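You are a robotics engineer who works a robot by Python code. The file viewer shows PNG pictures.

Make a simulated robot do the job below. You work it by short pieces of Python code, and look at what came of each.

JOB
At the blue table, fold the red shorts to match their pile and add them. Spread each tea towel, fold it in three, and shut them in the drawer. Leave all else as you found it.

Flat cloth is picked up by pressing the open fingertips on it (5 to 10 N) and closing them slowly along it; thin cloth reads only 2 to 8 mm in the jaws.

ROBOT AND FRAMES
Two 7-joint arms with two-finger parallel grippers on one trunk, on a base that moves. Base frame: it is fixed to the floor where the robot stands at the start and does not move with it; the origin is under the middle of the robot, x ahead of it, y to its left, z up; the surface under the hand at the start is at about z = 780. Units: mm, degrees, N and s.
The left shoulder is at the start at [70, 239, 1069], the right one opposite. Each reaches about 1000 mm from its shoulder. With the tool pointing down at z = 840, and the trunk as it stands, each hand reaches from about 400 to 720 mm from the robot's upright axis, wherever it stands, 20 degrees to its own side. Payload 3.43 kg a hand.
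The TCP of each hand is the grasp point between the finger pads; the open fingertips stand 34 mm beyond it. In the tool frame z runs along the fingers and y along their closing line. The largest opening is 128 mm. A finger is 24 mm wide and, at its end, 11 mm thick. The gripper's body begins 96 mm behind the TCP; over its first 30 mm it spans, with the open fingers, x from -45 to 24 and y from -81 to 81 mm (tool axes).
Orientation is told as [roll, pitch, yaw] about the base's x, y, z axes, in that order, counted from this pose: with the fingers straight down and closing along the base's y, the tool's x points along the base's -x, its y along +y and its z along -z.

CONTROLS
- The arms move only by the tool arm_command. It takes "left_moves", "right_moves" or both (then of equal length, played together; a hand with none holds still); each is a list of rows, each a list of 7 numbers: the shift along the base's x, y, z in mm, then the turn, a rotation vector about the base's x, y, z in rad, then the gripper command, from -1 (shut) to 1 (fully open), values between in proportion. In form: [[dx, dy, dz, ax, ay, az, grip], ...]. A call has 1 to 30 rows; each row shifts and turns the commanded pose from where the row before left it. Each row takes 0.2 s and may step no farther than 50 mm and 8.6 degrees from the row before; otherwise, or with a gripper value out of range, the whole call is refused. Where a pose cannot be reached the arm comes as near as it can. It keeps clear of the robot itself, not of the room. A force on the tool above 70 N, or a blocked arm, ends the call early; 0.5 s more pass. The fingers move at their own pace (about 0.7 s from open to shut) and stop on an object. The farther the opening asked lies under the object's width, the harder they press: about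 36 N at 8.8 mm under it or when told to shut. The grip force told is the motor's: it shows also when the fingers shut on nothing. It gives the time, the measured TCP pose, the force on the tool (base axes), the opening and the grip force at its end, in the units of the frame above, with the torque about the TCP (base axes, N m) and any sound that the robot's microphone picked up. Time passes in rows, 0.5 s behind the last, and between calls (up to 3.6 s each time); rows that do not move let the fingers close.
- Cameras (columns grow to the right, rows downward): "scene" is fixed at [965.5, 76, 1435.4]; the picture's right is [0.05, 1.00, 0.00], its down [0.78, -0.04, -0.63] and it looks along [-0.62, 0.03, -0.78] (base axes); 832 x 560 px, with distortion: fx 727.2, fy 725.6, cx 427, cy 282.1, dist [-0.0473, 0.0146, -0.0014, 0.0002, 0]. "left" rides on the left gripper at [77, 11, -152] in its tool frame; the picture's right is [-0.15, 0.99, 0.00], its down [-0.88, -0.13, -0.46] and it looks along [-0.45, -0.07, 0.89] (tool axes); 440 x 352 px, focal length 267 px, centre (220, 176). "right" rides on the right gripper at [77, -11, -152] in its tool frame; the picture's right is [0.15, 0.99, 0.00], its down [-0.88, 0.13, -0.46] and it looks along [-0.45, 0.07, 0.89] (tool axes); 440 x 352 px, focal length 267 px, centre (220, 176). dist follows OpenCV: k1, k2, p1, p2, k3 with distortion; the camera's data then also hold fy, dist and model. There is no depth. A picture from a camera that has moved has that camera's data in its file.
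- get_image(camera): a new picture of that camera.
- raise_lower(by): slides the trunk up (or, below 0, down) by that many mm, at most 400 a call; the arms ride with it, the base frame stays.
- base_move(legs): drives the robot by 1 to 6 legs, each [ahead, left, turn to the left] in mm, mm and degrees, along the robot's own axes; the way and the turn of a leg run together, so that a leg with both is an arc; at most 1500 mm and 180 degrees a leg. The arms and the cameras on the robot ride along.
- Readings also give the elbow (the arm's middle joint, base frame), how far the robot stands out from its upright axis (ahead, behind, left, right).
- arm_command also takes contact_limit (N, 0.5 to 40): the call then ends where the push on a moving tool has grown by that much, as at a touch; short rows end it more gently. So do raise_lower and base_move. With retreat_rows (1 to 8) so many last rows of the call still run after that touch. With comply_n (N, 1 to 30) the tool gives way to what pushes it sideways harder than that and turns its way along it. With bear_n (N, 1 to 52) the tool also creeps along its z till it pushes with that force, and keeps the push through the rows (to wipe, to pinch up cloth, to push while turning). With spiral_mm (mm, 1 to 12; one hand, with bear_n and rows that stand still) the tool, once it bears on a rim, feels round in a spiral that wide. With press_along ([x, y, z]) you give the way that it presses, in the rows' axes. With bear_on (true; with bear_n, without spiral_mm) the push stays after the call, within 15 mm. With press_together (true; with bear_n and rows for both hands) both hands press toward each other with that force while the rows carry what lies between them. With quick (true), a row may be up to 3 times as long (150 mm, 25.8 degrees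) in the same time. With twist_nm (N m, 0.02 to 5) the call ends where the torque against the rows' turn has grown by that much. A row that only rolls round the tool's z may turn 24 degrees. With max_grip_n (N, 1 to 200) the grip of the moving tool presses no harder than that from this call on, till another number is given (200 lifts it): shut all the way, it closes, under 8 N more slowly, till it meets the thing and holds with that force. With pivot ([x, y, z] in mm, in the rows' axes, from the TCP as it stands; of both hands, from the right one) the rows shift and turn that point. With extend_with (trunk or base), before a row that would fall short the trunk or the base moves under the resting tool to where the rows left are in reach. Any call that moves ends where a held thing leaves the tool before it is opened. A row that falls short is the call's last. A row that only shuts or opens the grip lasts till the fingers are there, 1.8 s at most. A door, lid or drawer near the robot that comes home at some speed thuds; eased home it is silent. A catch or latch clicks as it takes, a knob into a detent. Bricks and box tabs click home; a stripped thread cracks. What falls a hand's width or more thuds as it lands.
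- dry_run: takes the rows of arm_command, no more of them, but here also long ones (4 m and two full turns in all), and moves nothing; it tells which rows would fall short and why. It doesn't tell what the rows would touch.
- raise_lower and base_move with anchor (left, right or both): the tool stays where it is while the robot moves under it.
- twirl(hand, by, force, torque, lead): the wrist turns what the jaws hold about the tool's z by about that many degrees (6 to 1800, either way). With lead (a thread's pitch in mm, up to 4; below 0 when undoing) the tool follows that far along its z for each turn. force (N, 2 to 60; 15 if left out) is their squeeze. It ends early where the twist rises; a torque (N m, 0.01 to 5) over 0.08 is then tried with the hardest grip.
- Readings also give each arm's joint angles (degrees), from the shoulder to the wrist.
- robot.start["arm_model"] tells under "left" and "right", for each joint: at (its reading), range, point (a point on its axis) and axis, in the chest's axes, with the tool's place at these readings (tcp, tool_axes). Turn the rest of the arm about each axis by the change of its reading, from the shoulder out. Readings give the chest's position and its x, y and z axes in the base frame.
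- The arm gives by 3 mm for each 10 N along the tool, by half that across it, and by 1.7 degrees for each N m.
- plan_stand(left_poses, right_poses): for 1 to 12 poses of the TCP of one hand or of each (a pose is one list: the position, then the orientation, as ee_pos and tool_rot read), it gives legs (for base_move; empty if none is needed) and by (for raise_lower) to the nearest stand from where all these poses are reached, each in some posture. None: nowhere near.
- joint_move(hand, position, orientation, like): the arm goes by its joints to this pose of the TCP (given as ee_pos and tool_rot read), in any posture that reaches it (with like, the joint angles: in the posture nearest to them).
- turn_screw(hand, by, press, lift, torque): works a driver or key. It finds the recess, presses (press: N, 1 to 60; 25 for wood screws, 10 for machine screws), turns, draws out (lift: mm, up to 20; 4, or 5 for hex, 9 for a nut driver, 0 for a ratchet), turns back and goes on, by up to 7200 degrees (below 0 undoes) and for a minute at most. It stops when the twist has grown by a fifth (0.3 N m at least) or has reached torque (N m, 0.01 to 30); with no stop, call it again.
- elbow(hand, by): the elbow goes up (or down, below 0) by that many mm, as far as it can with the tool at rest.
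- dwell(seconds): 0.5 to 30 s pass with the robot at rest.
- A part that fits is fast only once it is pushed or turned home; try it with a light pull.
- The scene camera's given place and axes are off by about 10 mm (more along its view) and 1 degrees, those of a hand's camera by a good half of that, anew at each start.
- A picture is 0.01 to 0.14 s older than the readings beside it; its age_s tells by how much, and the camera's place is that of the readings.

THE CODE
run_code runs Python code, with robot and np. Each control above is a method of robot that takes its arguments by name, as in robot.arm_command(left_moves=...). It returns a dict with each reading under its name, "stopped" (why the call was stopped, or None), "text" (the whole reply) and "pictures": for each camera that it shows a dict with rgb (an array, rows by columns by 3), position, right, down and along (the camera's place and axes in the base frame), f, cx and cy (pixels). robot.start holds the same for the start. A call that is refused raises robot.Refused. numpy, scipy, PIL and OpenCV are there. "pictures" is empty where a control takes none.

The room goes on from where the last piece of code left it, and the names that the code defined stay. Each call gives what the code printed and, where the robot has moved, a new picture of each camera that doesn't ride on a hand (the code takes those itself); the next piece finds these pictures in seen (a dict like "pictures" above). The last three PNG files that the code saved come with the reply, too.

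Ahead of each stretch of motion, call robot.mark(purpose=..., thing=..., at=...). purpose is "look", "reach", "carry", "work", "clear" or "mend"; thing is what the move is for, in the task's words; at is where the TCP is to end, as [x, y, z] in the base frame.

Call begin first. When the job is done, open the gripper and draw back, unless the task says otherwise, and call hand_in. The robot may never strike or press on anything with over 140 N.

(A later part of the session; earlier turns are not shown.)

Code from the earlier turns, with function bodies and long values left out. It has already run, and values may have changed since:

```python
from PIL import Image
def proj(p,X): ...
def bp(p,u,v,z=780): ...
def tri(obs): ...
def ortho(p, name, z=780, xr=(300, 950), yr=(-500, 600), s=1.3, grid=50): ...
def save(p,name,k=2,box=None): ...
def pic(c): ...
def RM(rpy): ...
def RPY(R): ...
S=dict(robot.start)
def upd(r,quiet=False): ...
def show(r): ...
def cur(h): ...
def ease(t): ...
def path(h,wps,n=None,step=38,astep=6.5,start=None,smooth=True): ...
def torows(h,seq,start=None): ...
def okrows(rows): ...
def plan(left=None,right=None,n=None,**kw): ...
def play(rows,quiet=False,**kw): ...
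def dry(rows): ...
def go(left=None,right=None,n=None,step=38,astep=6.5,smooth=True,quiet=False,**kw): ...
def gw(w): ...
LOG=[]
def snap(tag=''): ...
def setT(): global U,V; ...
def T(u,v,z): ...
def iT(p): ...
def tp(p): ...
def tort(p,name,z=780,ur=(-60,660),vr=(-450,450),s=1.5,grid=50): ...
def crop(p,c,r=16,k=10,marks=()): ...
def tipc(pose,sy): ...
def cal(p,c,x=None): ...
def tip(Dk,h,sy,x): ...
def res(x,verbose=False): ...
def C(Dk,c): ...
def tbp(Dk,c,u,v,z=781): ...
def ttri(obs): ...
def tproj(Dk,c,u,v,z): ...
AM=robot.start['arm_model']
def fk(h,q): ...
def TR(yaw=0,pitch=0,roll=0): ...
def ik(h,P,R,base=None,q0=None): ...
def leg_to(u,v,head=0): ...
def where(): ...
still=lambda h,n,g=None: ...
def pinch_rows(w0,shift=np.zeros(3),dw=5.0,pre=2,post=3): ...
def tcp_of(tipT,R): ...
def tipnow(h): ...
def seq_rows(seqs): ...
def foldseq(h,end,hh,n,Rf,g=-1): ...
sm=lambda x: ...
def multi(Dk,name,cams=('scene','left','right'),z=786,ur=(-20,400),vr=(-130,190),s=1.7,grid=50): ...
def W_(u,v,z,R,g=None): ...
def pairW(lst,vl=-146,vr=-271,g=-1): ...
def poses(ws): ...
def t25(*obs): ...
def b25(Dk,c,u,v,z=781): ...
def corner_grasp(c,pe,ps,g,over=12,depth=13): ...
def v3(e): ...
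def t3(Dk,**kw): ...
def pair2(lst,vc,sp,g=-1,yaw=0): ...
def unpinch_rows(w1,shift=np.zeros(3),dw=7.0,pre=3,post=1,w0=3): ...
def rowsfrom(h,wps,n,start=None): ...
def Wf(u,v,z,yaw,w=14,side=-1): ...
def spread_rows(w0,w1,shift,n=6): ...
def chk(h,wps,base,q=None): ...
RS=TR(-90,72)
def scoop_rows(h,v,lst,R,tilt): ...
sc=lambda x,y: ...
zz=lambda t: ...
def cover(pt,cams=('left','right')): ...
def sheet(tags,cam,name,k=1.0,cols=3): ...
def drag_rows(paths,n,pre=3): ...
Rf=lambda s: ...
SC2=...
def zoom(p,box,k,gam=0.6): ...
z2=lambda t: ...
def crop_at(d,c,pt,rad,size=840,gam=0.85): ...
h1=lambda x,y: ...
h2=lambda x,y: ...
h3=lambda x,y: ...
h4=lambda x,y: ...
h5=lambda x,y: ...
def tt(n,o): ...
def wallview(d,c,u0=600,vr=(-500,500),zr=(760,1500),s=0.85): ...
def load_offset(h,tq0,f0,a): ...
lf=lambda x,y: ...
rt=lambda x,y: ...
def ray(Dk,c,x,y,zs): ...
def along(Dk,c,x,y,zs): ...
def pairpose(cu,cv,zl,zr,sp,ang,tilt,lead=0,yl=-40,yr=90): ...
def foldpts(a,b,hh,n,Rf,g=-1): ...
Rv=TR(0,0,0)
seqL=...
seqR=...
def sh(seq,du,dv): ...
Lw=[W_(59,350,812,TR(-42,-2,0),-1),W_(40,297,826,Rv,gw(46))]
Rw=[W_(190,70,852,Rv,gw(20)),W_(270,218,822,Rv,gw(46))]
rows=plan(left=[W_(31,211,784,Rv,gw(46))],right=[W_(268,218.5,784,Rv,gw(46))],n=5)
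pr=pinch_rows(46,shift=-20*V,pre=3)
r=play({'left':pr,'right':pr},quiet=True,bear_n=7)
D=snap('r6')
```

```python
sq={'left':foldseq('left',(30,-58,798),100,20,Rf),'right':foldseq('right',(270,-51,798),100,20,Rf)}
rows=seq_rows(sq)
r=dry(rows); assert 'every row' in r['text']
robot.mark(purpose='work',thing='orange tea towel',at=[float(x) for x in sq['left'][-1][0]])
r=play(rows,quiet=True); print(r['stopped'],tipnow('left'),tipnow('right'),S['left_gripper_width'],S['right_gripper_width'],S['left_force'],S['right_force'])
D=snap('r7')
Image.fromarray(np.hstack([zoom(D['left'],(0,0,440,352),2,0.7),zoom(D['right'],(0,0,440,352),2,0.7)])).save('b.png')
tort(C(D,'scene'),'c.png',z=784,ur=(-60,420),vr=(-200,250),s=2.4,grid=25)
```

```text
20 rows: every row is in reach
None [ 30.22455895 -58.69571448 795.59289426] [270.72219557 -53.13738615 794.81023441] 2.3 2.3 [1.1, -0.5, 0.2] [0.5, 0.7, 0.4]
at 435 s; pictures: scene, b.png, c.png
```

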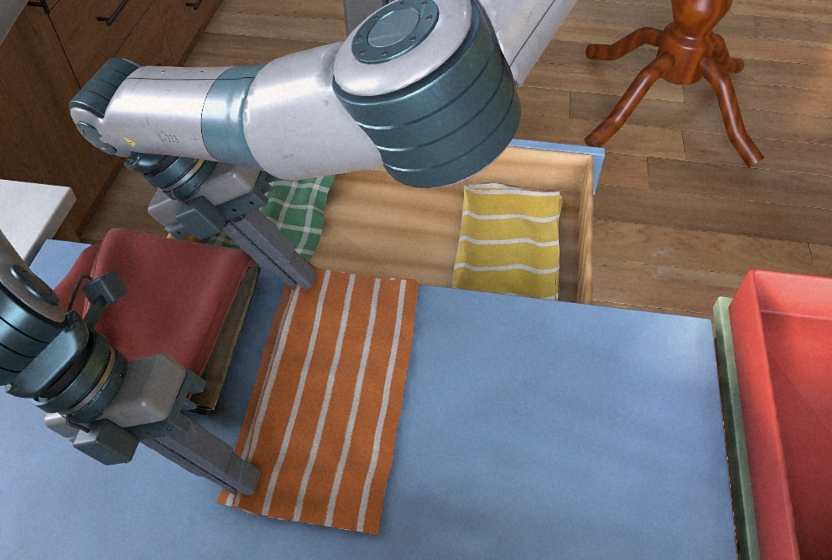

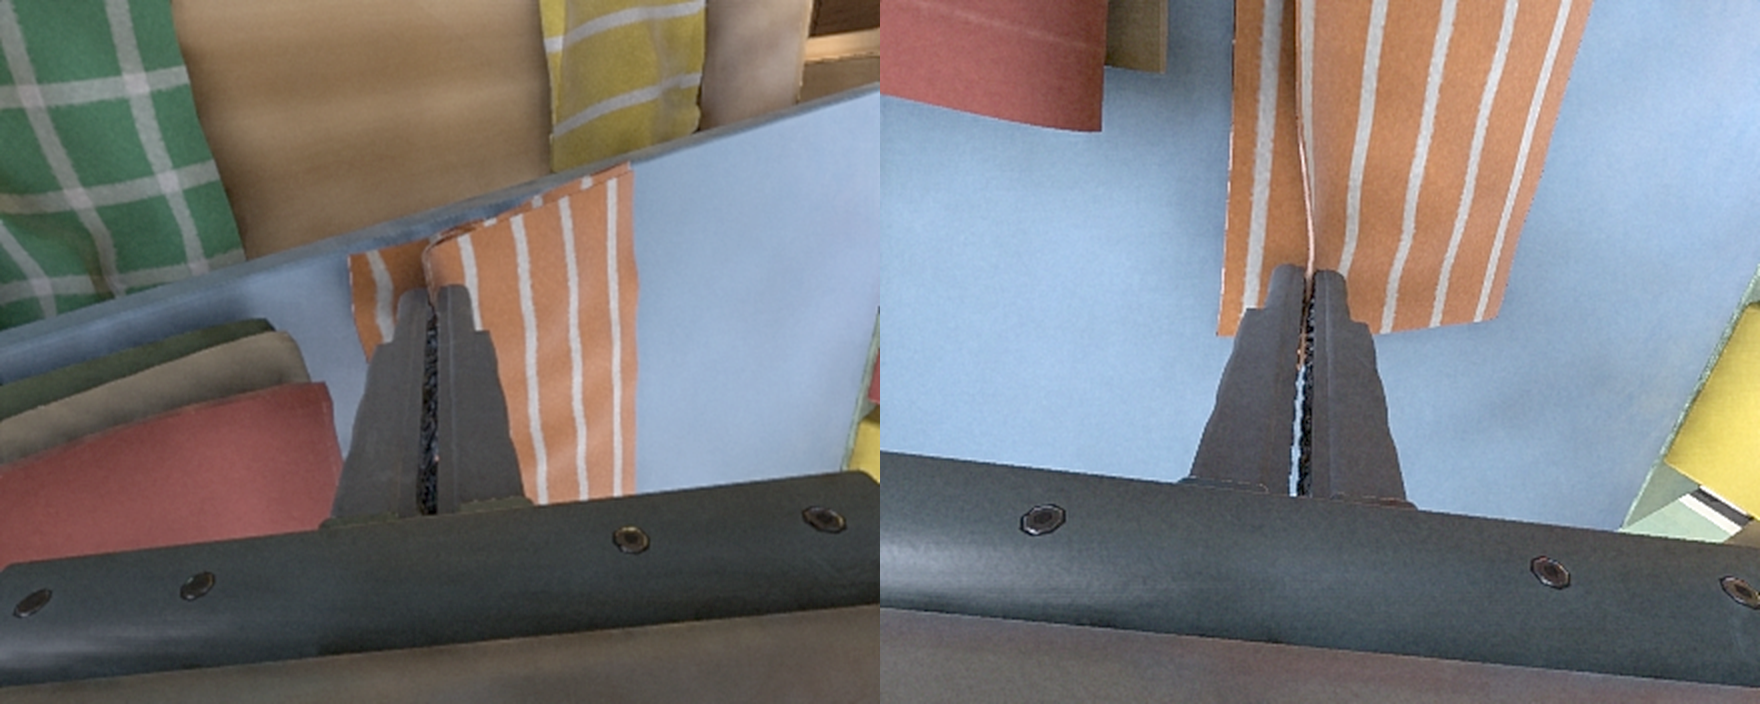

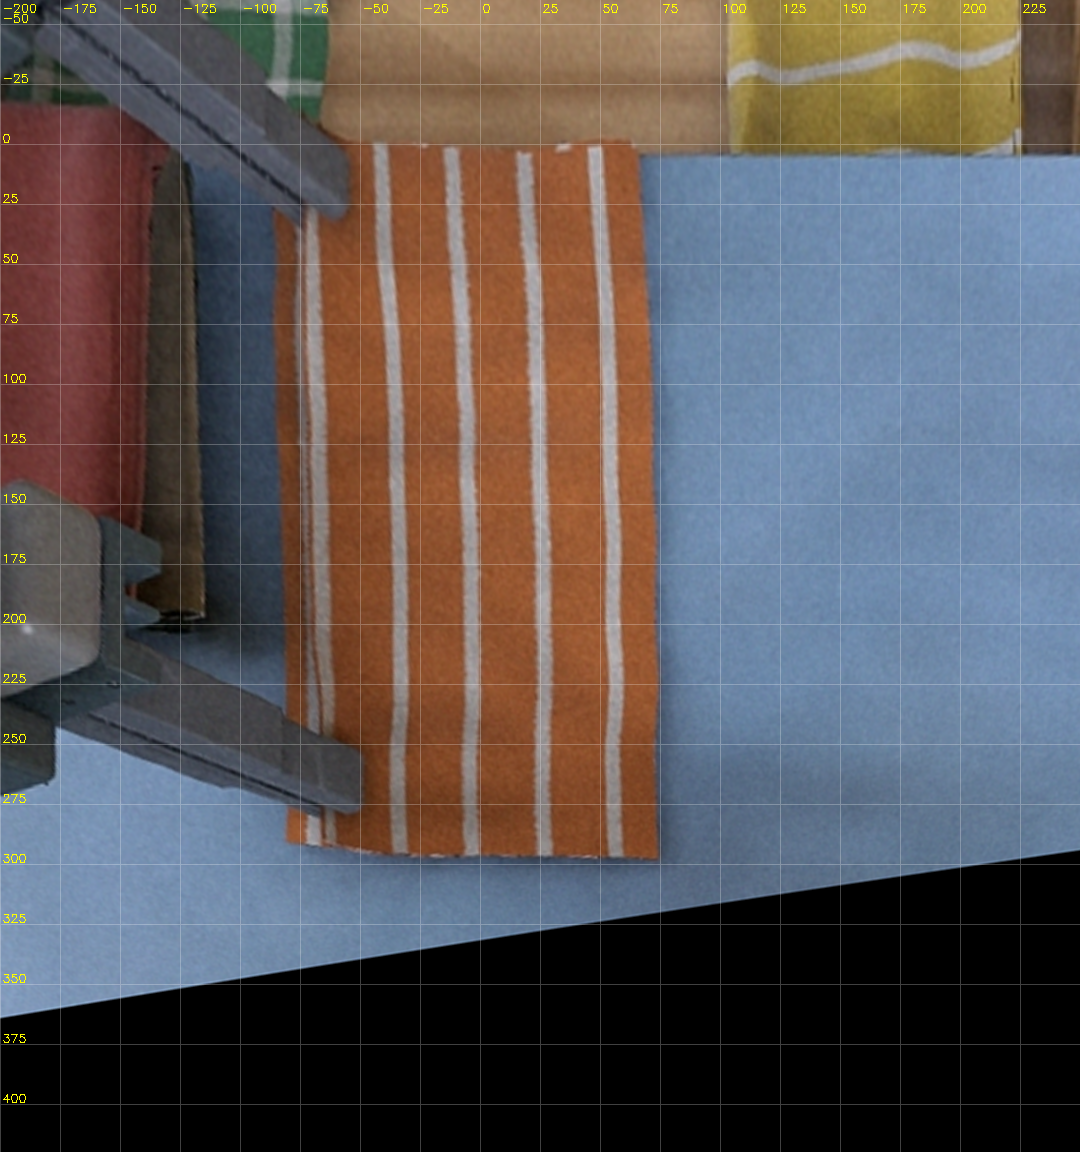

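```python
tl,tr_=tipnow('left'),tipnow('right')
R32=TR(0,0,32)
r0=plan(left=[W_(tl[0],tl[1]+6.5,tl[2]+5,R32,gw(20))],right=[W_(tr_[0],tr_[1]+2,tr_[2]+3,R32,gw(20))],n=3)
for h in r0:
    for x in r0[h]: x[6]=gw(20)
    r0[h]=r0[h]+[[0,0,0,0,0,0,gw(20)]]
dry(r0)
robot.mark(purpose='clear',thing='orange tea towel',at=[float(x) for x in T(40,-7,868)])
r=play(r0,quiet=True); print(r['stopped'],tipnow('left'),S['left_force'],S['left_gripper_width'])
Lw=[W_(31,-60,826,TR(0,0,27),gw(20)),W_(34,-48,848,TR(0,0,14),gw(34)),W_(40,-7,834,Rv,gw(78))]
Rw=[W_(270,-61,826,TR(0,0,27),gw(20)),W_(256,-48,848,TR(0,0,14),gw(34)),W_(230,-2,834,Rv,gw(78))]
rows=plan(left=Lw,right=Rw,n=10)
r=dry(rows); assert 'every row' in r['text']
r=play(rows,quiet=True); print(r['stopped'],tipnow('left'),tipnow('right'))
D=snap('r8')
multi(D,'b.png',cams=('scene','left','right'),z=784,ur=(-40,330),vr=(-140,120),s=2.3,grid=20)
```

```text
4 rows: every row is in reach
None [ 30.40496716 -52.04125821 800.13500658] [1.0, -0.2, 0.1] 20.4
10 rows: every row is in reach
None [ 40.2199685   -7.14482875 834.60020714] [230.20218012  -1.28058824 834.80041428]
at 438 s; pictures: scene, b.png
```

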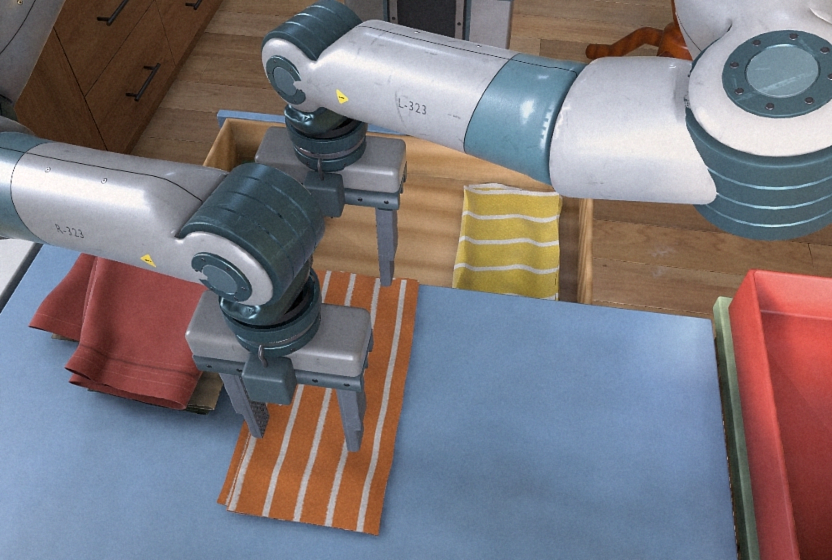

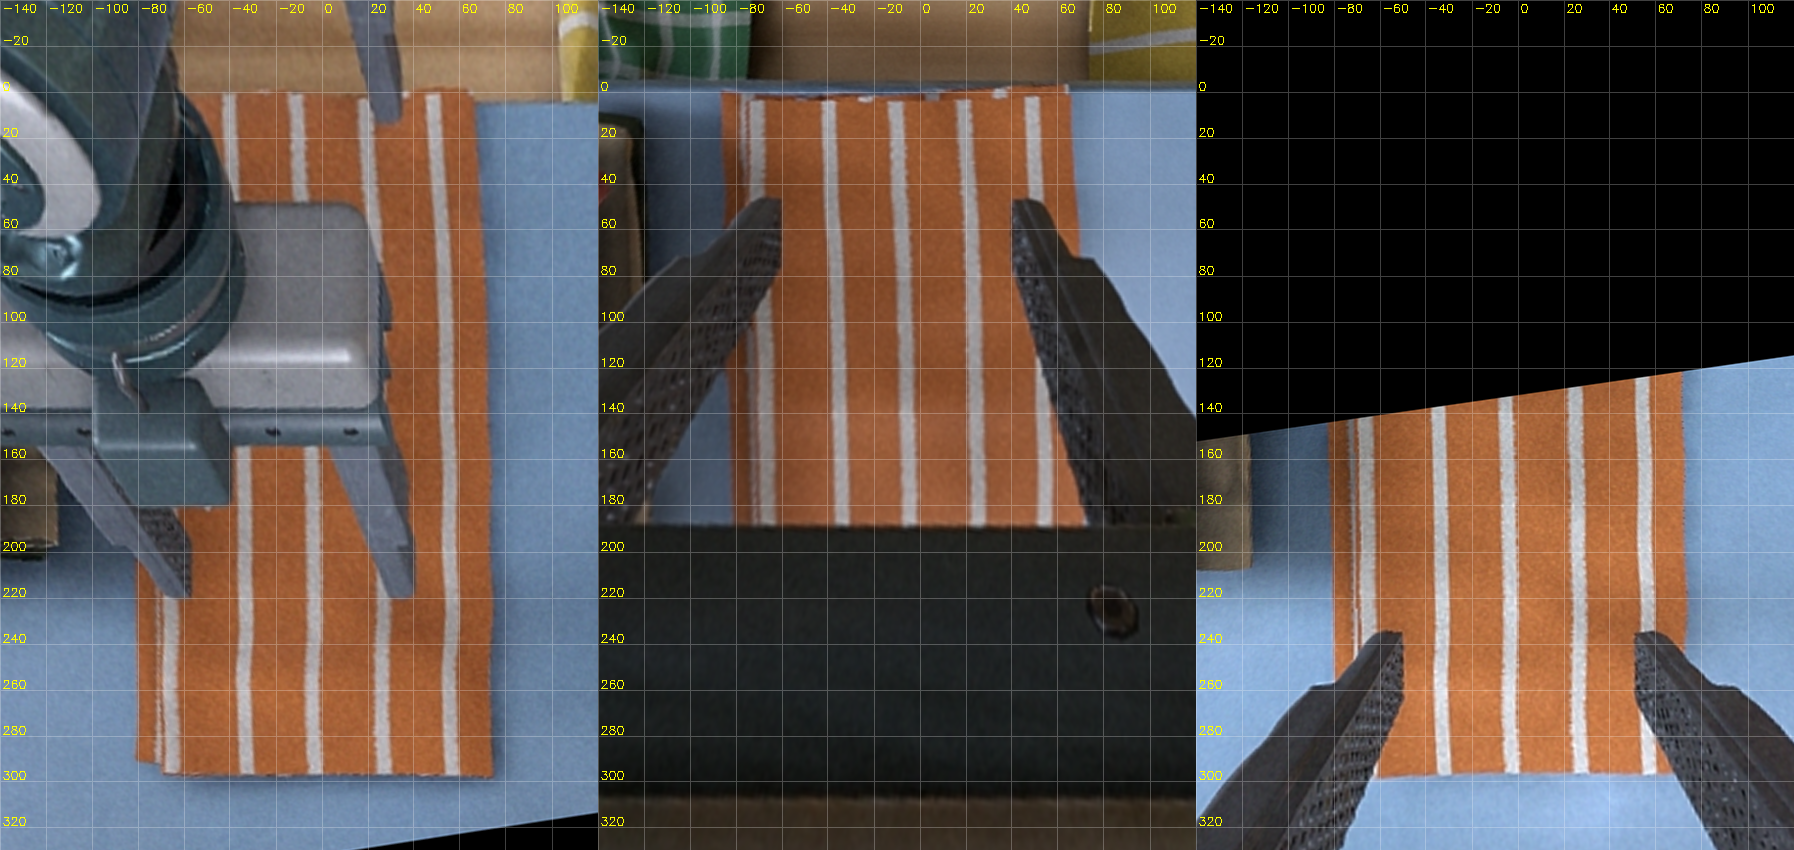

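```python
rows=plan(left=[W_(42,-9,785.5,Rv,gw(78))],right=[W_(232,-4,786,Rv,gw(78))],n=5)
r=dry(rows); assert 'every row' in r['text']
robot.mark(purpose='reach',thing='orange tea towel',at=[float(x) for x in T(42,-9,818)])
r=play(rows,quiet=True); print(r['stopped'],tipnow('left'),tipnow('right'),S['left_force'],S['right_force'])
rows=drag_rows({'left':[(8,2)],'right':[(198,2)]},n=6,pre=4)
r=dry(rows); assert 'every row' in r['text']
robot.mark(purpose='work',thing='orange tea towel',at=[float(x) for x in T(8,2,817)])
r=play(rows,quiet=True,bear_n=6.5,press_along=[0,0,-1]); print(r['stopped'],tipnow('left'),tipnow('right'),S['left_force'],S['right_force'])
D=snap('r9')
multi(D,'b.png',cams=('scene','left','right'),z=784,ur=(-70,300),vr=(-140,120),s=2.3,grid=20)
```

```text
5 rows: every row is in reach
None [ 41.6785607   -8.29049127 785.40005178] [232.46950026  -3.46261608 785.50025892] [0.8, 0.5, 0.0] [0.3, 0.5, 1.1]
10 rows: every row is in reach
None [  9.70592317   1.08011464 782.80025892] [198.79762358   2.30933885 783.50020714] [1.6, -0.5, 7.1] [3.2, -0.2, 6.9]
at 442 s; pictures: scene, b.png
```

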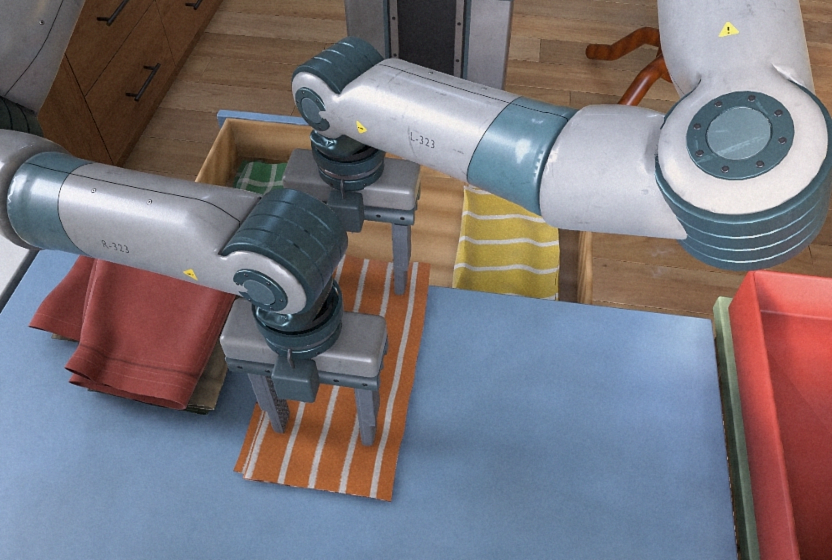

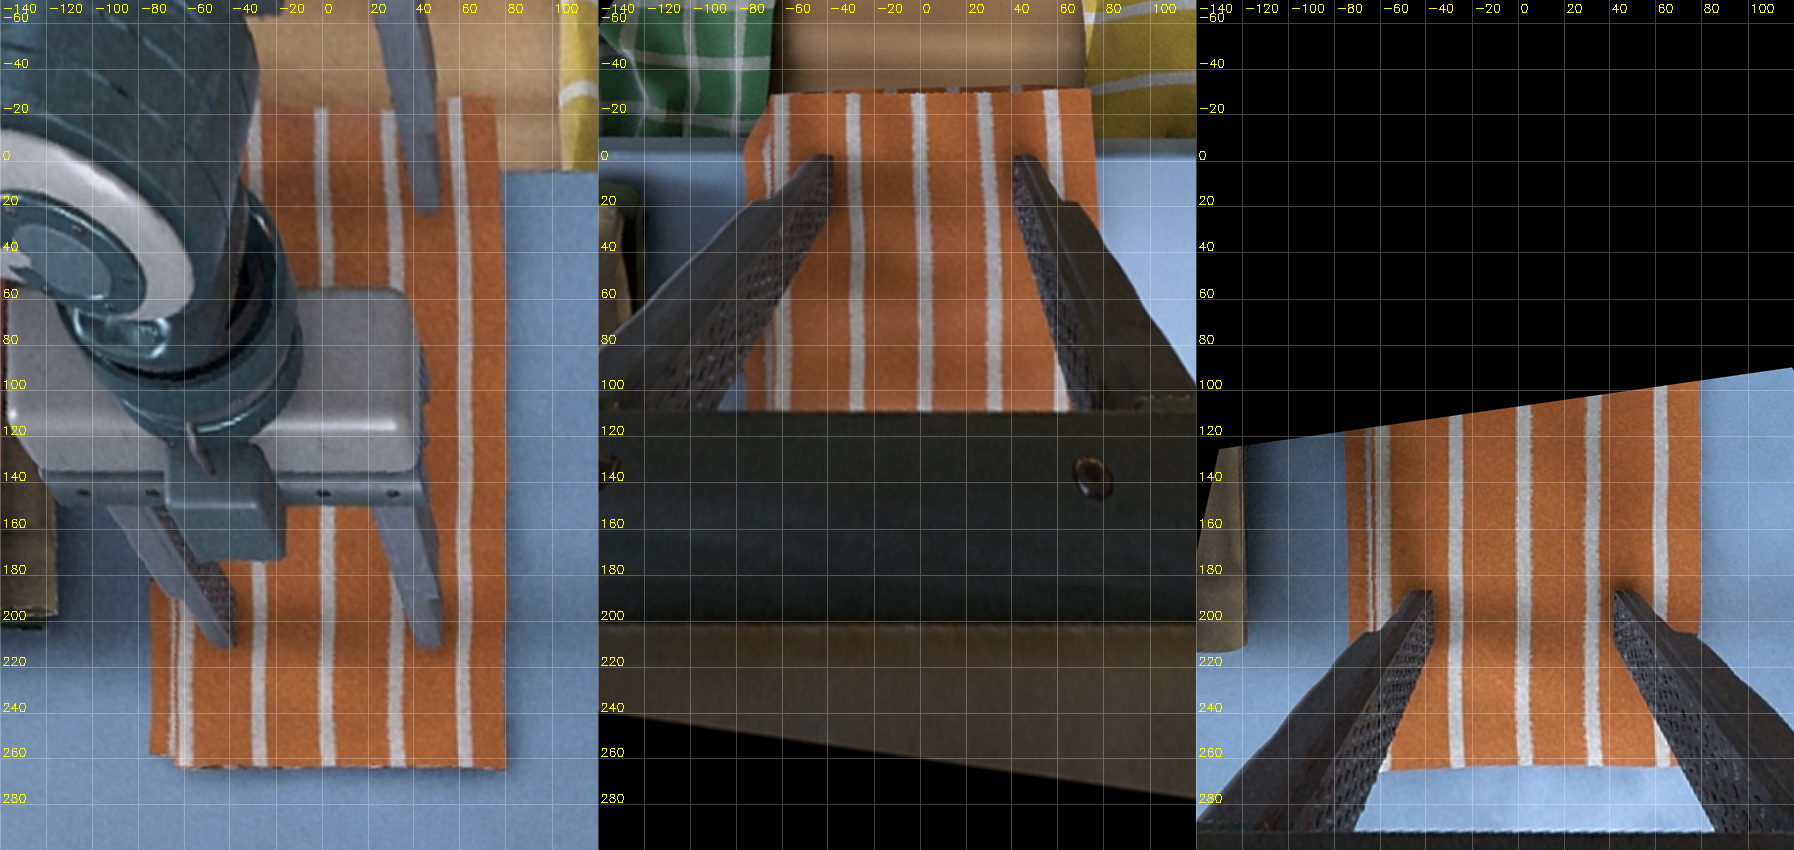

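```python
L={d['tag']:d for d in LOG if 'tag' in d}
sheet(['g_d4','g_d6','g_d7','y_d3','y_d4','y_d5','y_d7','y_d9','y_d10'],'scene','a.png',k=0.8,cols=3)
sheet(['g_d3','g_d4','g_d6','y_d3','y_d4','y_d5','y_d7','y_d9','y_d10'],'left','b.png',k=1.3,cols=3)
sheet(['g_d4','g_d5','g_d6','y_d3','y_d4','y_d5','y_d7','y_d8','y_d10'],'right','c.png',k=1.3,cols=3)
print(SC2)
```

```text
[(7, 743, 74), (3, 749, 64), (-2, 755, 54), (-5, 763, 40), (-6, 770, 26), (-6, 776, 13), (-6, 779.5, 3)]
at 442 s; pictures: a.png, b.png, c.png
```

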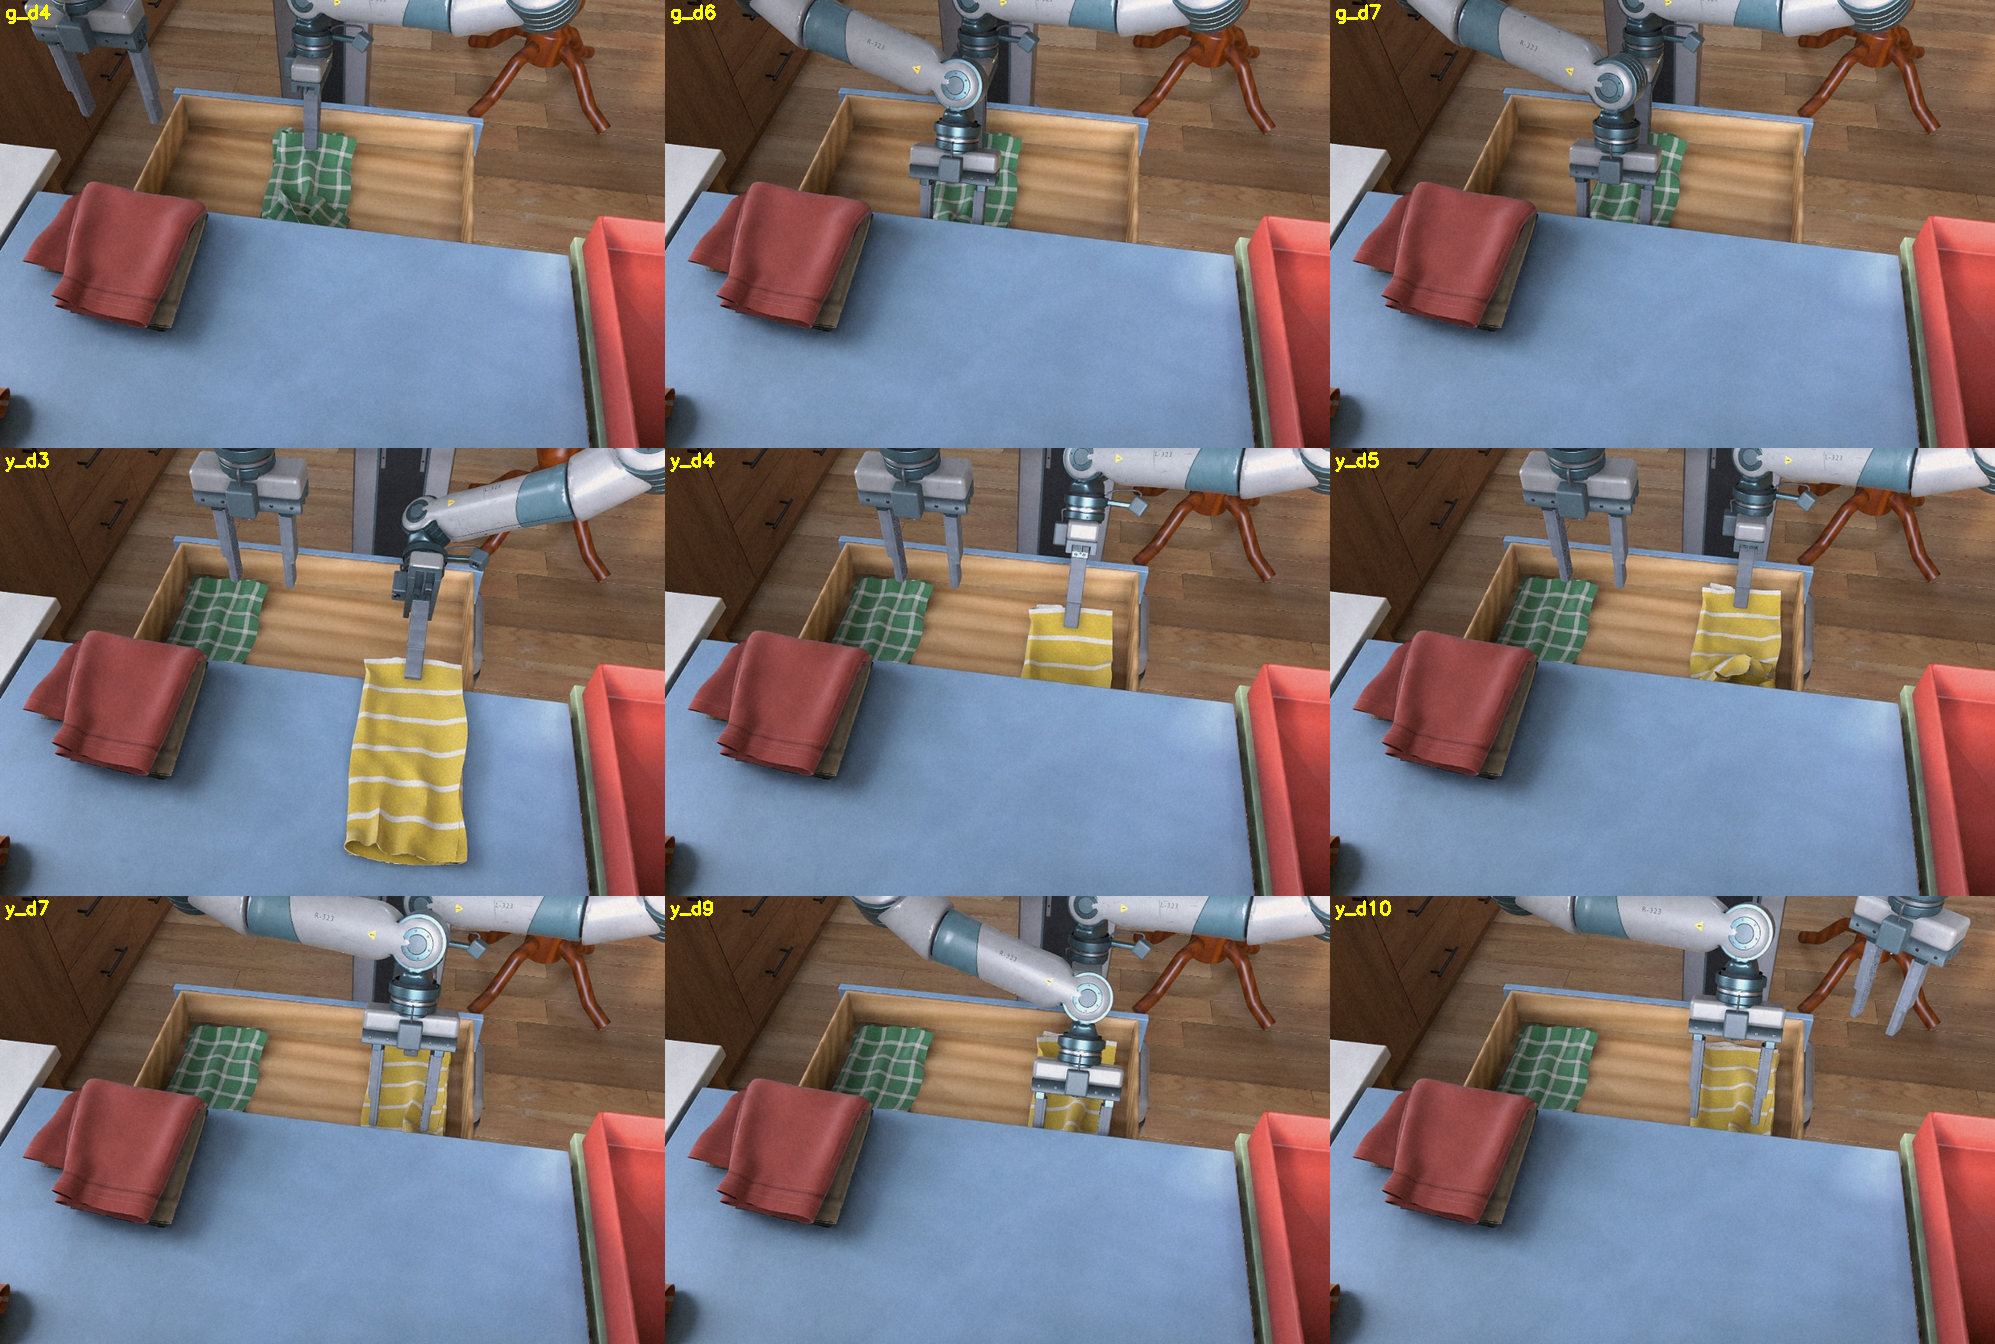

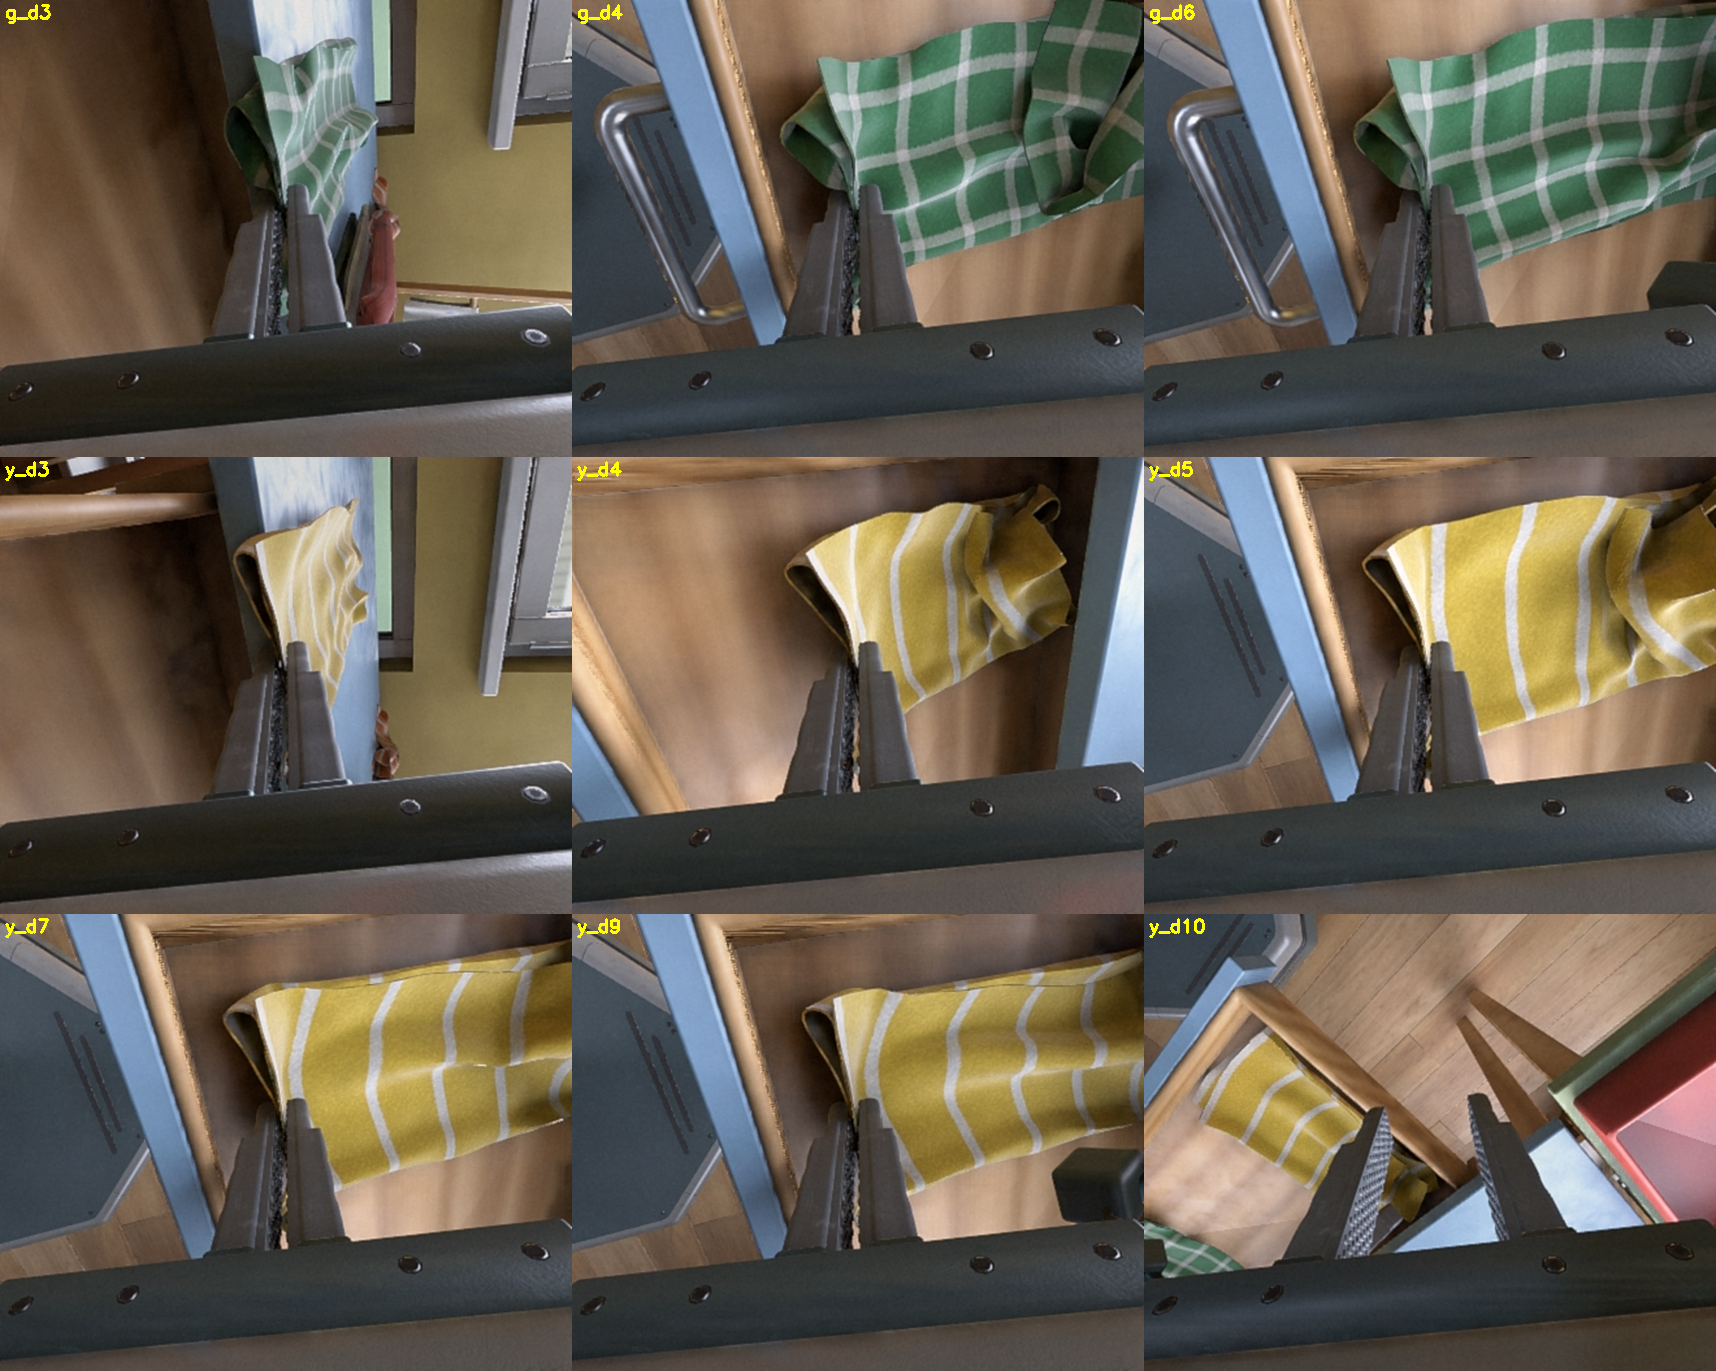

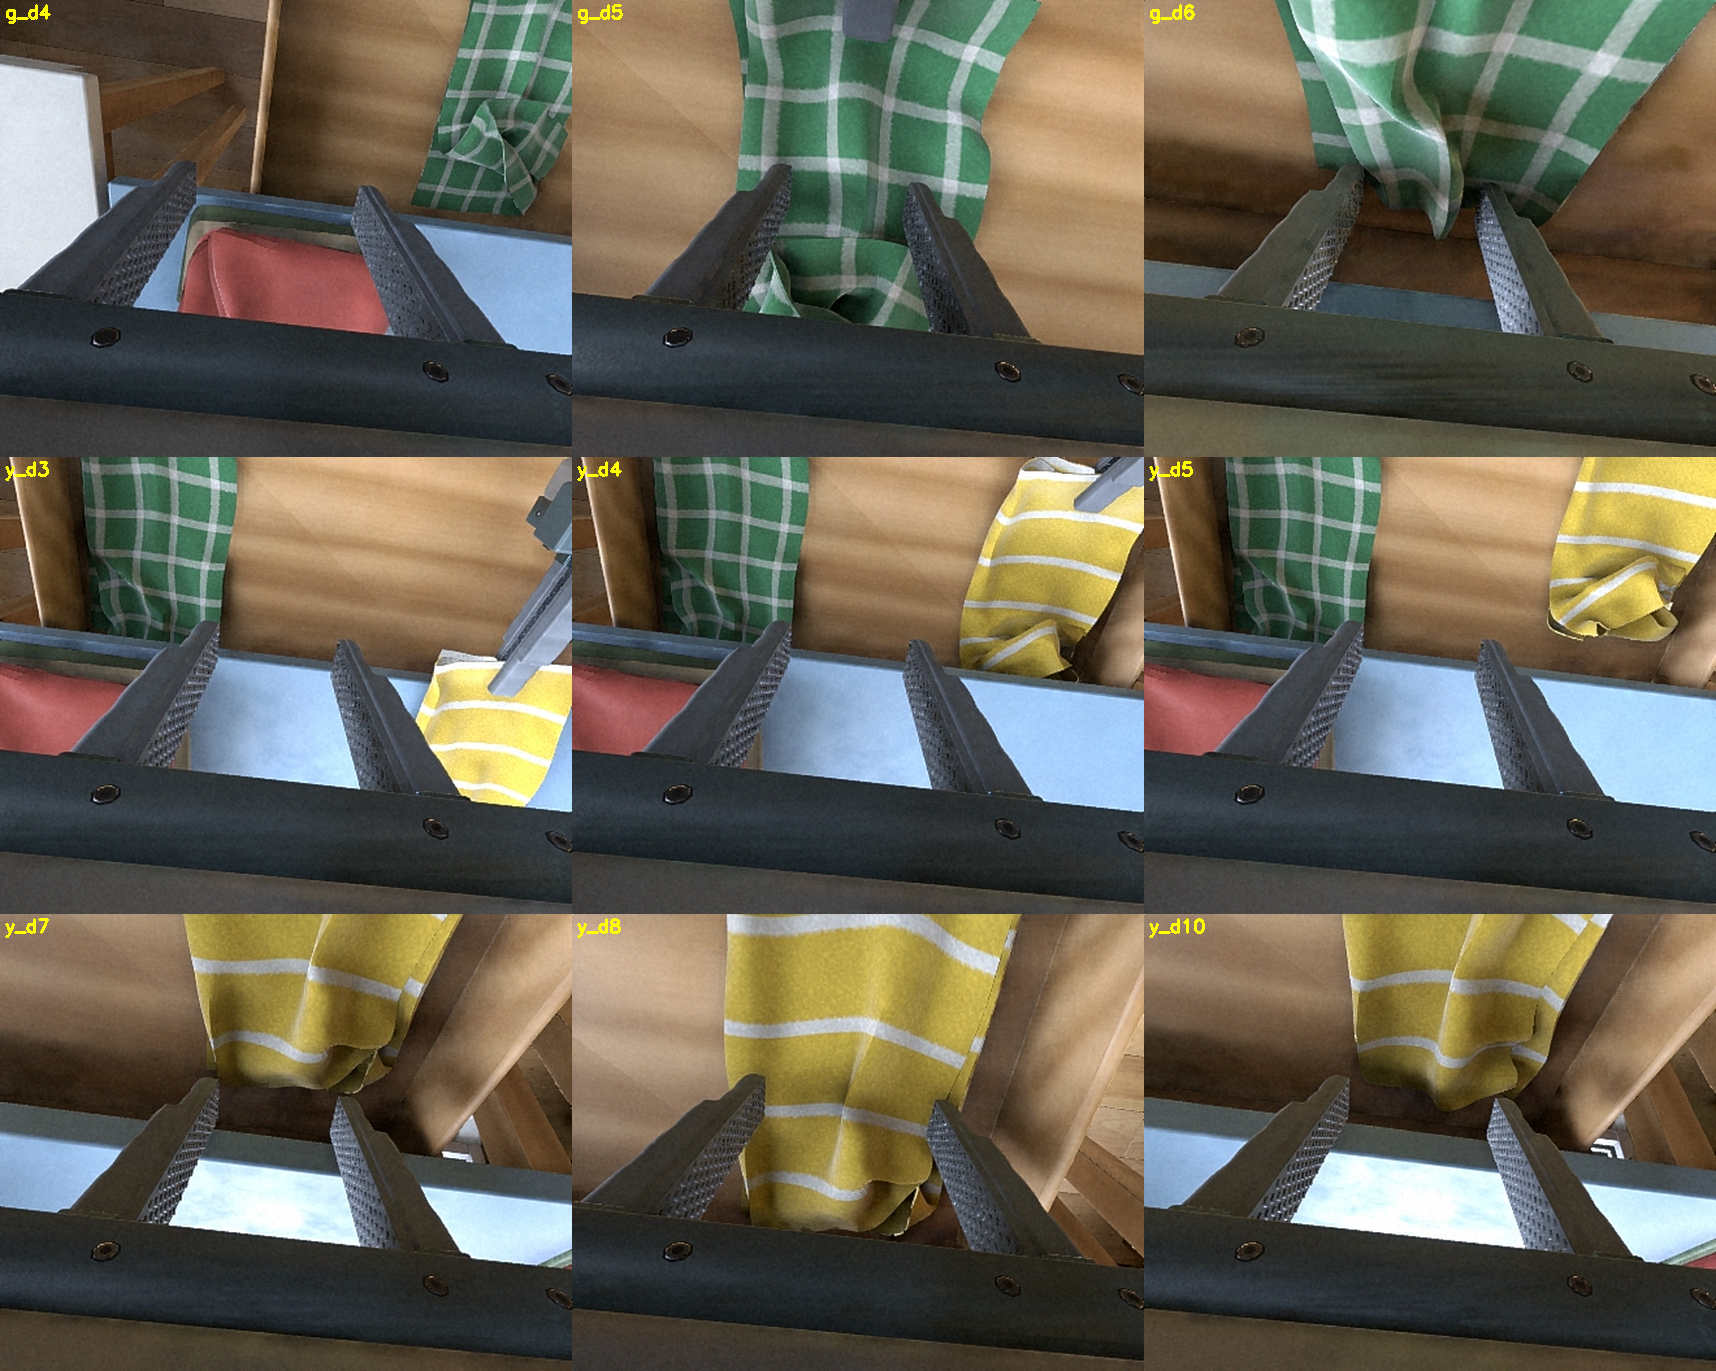

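```python
vg=2.0
RP=TR(0,28,0)
Lp=[(-6,782,72),(-60,783,62),(-105,770,51),(-145,750,41),(-175,732,32),(-208,715,23),(-236,703,15)]
def rtip(lu,lz):  # right tip u that keeps the towel just taut
    d=np.hypot(lu,lz-783)
    return 259-(d-6)+ (4 if lu<-100 else 0)
for bu,bv in [(-655,17),(-655,-20),(-655,-60),(-640,-20)]:
    du,dv=-328-bu,17.2-bv
    sL=[W_(10-du,2-dv,850,TR(-45,0,0),gw(76)),W_(10-du+100,2-dv+30,860,TR(-90,20,0),gw(76)),W_(-30,2,850,TR(-90,45,0),gw(76)),W_(-62,vg,815,RS,gw(76)),W_(-46,vg,792,RS),W_(14,vg,776,RS)]+[W_(u,vg,z,TR(-90,p,0),-1) for u,z,p in Lp]
    sR=[W_(210-du,2-dv,850,Rv,gw(78)),W_(300-du,2-dv,850,TR(0,10,0),gw(78))]+[W_(170,vg,840,RP,gw(78))]*5+[W_(rtip(u,z),vg,789,RP,gw(78)) for u,z,p in Lp[1:]]
    sL=[(p,R,gw(76) if g is None else g) for p,R,g in sL]
    rows={'left':torows('left',sh(sL,du,dv)),'right':torows('right',sh(sR,du,dv))}
    print(bu,bv); r=dry(rows)
print([round(rtip(u,z)) for u,z,p in Lp])
print(AM['left']['range'])
print(S['stands out'])
```

```text
-655 17
13 rows: every row is in reach
-655 -20
13 rows: every row is in reach
-655 -60
13 rows: every row is in reach
-640 -20
13 rows: every row is in reach
[259, 205, 163, 120, 87, 50, 20]
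[[-66.0, 170.0], [-23.0, 147.0], [-147.0, 147.0], [2.0, 144.0], [-164.0, 164.0], [-115.0, 115.0], [-172.0, 172.0]]
[570.0, 300.0, 360.0, 400.0]
at 443 s; pictures: scene
```

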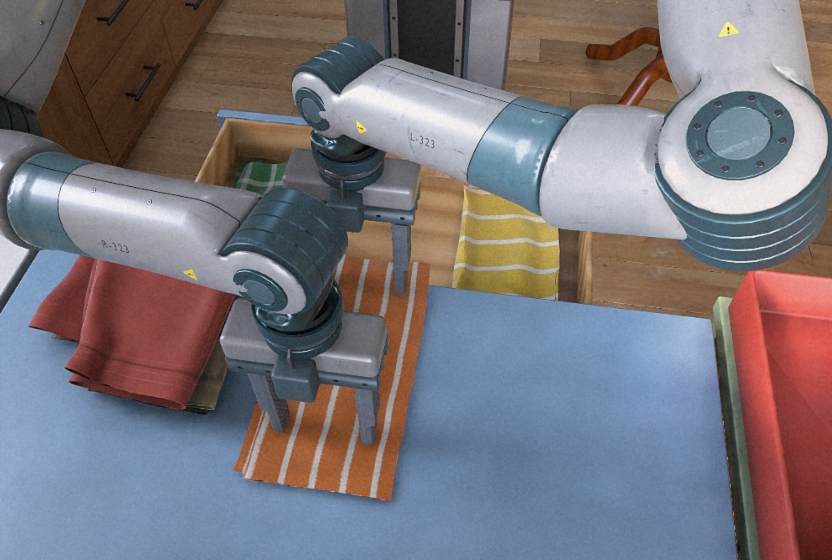

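```python
rows=plan(left=[W_(14,3,815,Rv,gw(78)),W_(40,8,850,TR(-22,0,0),gw(76))],right=[W_(202,3,815,Rv,gw(78)),W_(262,8,850,TR(0,8,0),gw(78))],n=6)
r=dry(rows); assert 'every row' in r['text']
robot.mark(purpose='clear',thing='orange tea towel',at=[float(x) for x in T(40,8,884)])
r=play(rows,quiet=True); print(r['stopped'])
robot.mark(purpose='reach',thing='orange tea towel',at=[float(x) for x in T(-94,2,825)])
r=robot.base_move(legs=[leg_to(-655,-10,0)]); upd(r,quiet=True); print(r['stopped']); where()
print(tipnow('left'),tipnow('right'))
Lw=[W_(-170,-6,848,TR(-65,30,0),gw(76)),W_(-64,vg,822,RS,gw(76))]
Rw=[W_(90,-6,852,TR(0,20,0),gw(78)),W_(196,vg,832,RP,gw(78))]
rows=plan(left=Lw,right=Rw)
r=dry(rows)
if 'every row' in r['text']:
    r=play(rows,quiet=True); print(r['stopped'],tipnow('left'),tipnow('right'),S['left_joint angles'],S['right_joint angles'])
D=snap('s0')
Image.fromarray(np.hstack([zoom(D['left'],(0,0,440,352),2,0.7),zoom(D['right'],(0,0,440,352),2,0.7)])).save('b.png')
multi(D,'c.png',cams=('scene','right'),z=784,ur=(-70,300),vr=(-140,120),s=2.3,grid=20)
```

```text
6 rows: every row is in reach
None
None
base [-658.5  -10.6] 0.1 chest z 1251.8 ('left', array([-286.8,  -18.7,  880.6]), 'el', array([-165.,  284., 1201.])) ('right', array([-69.2, -19.8, 879.4]), 'el', array([-209., -337., 1066.]))
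[-287.13939011  -18.51240637  846.60253743] [-64.82979872 -19.77372564 845.68318048]
16 rows: every row is in reach
None [-65.67261353   1.65130352 822.83701748] [194.55124454   1.49081025 833.15215164] [78.8, -2.1, -143.4, 112.2, 5.6, -107.8, 55.4] [69.2, 1.3, -76.0, 51.1, 43.4, -68.6, 53.0]
at 451 s; pictures: scene, b.png, c.png
```

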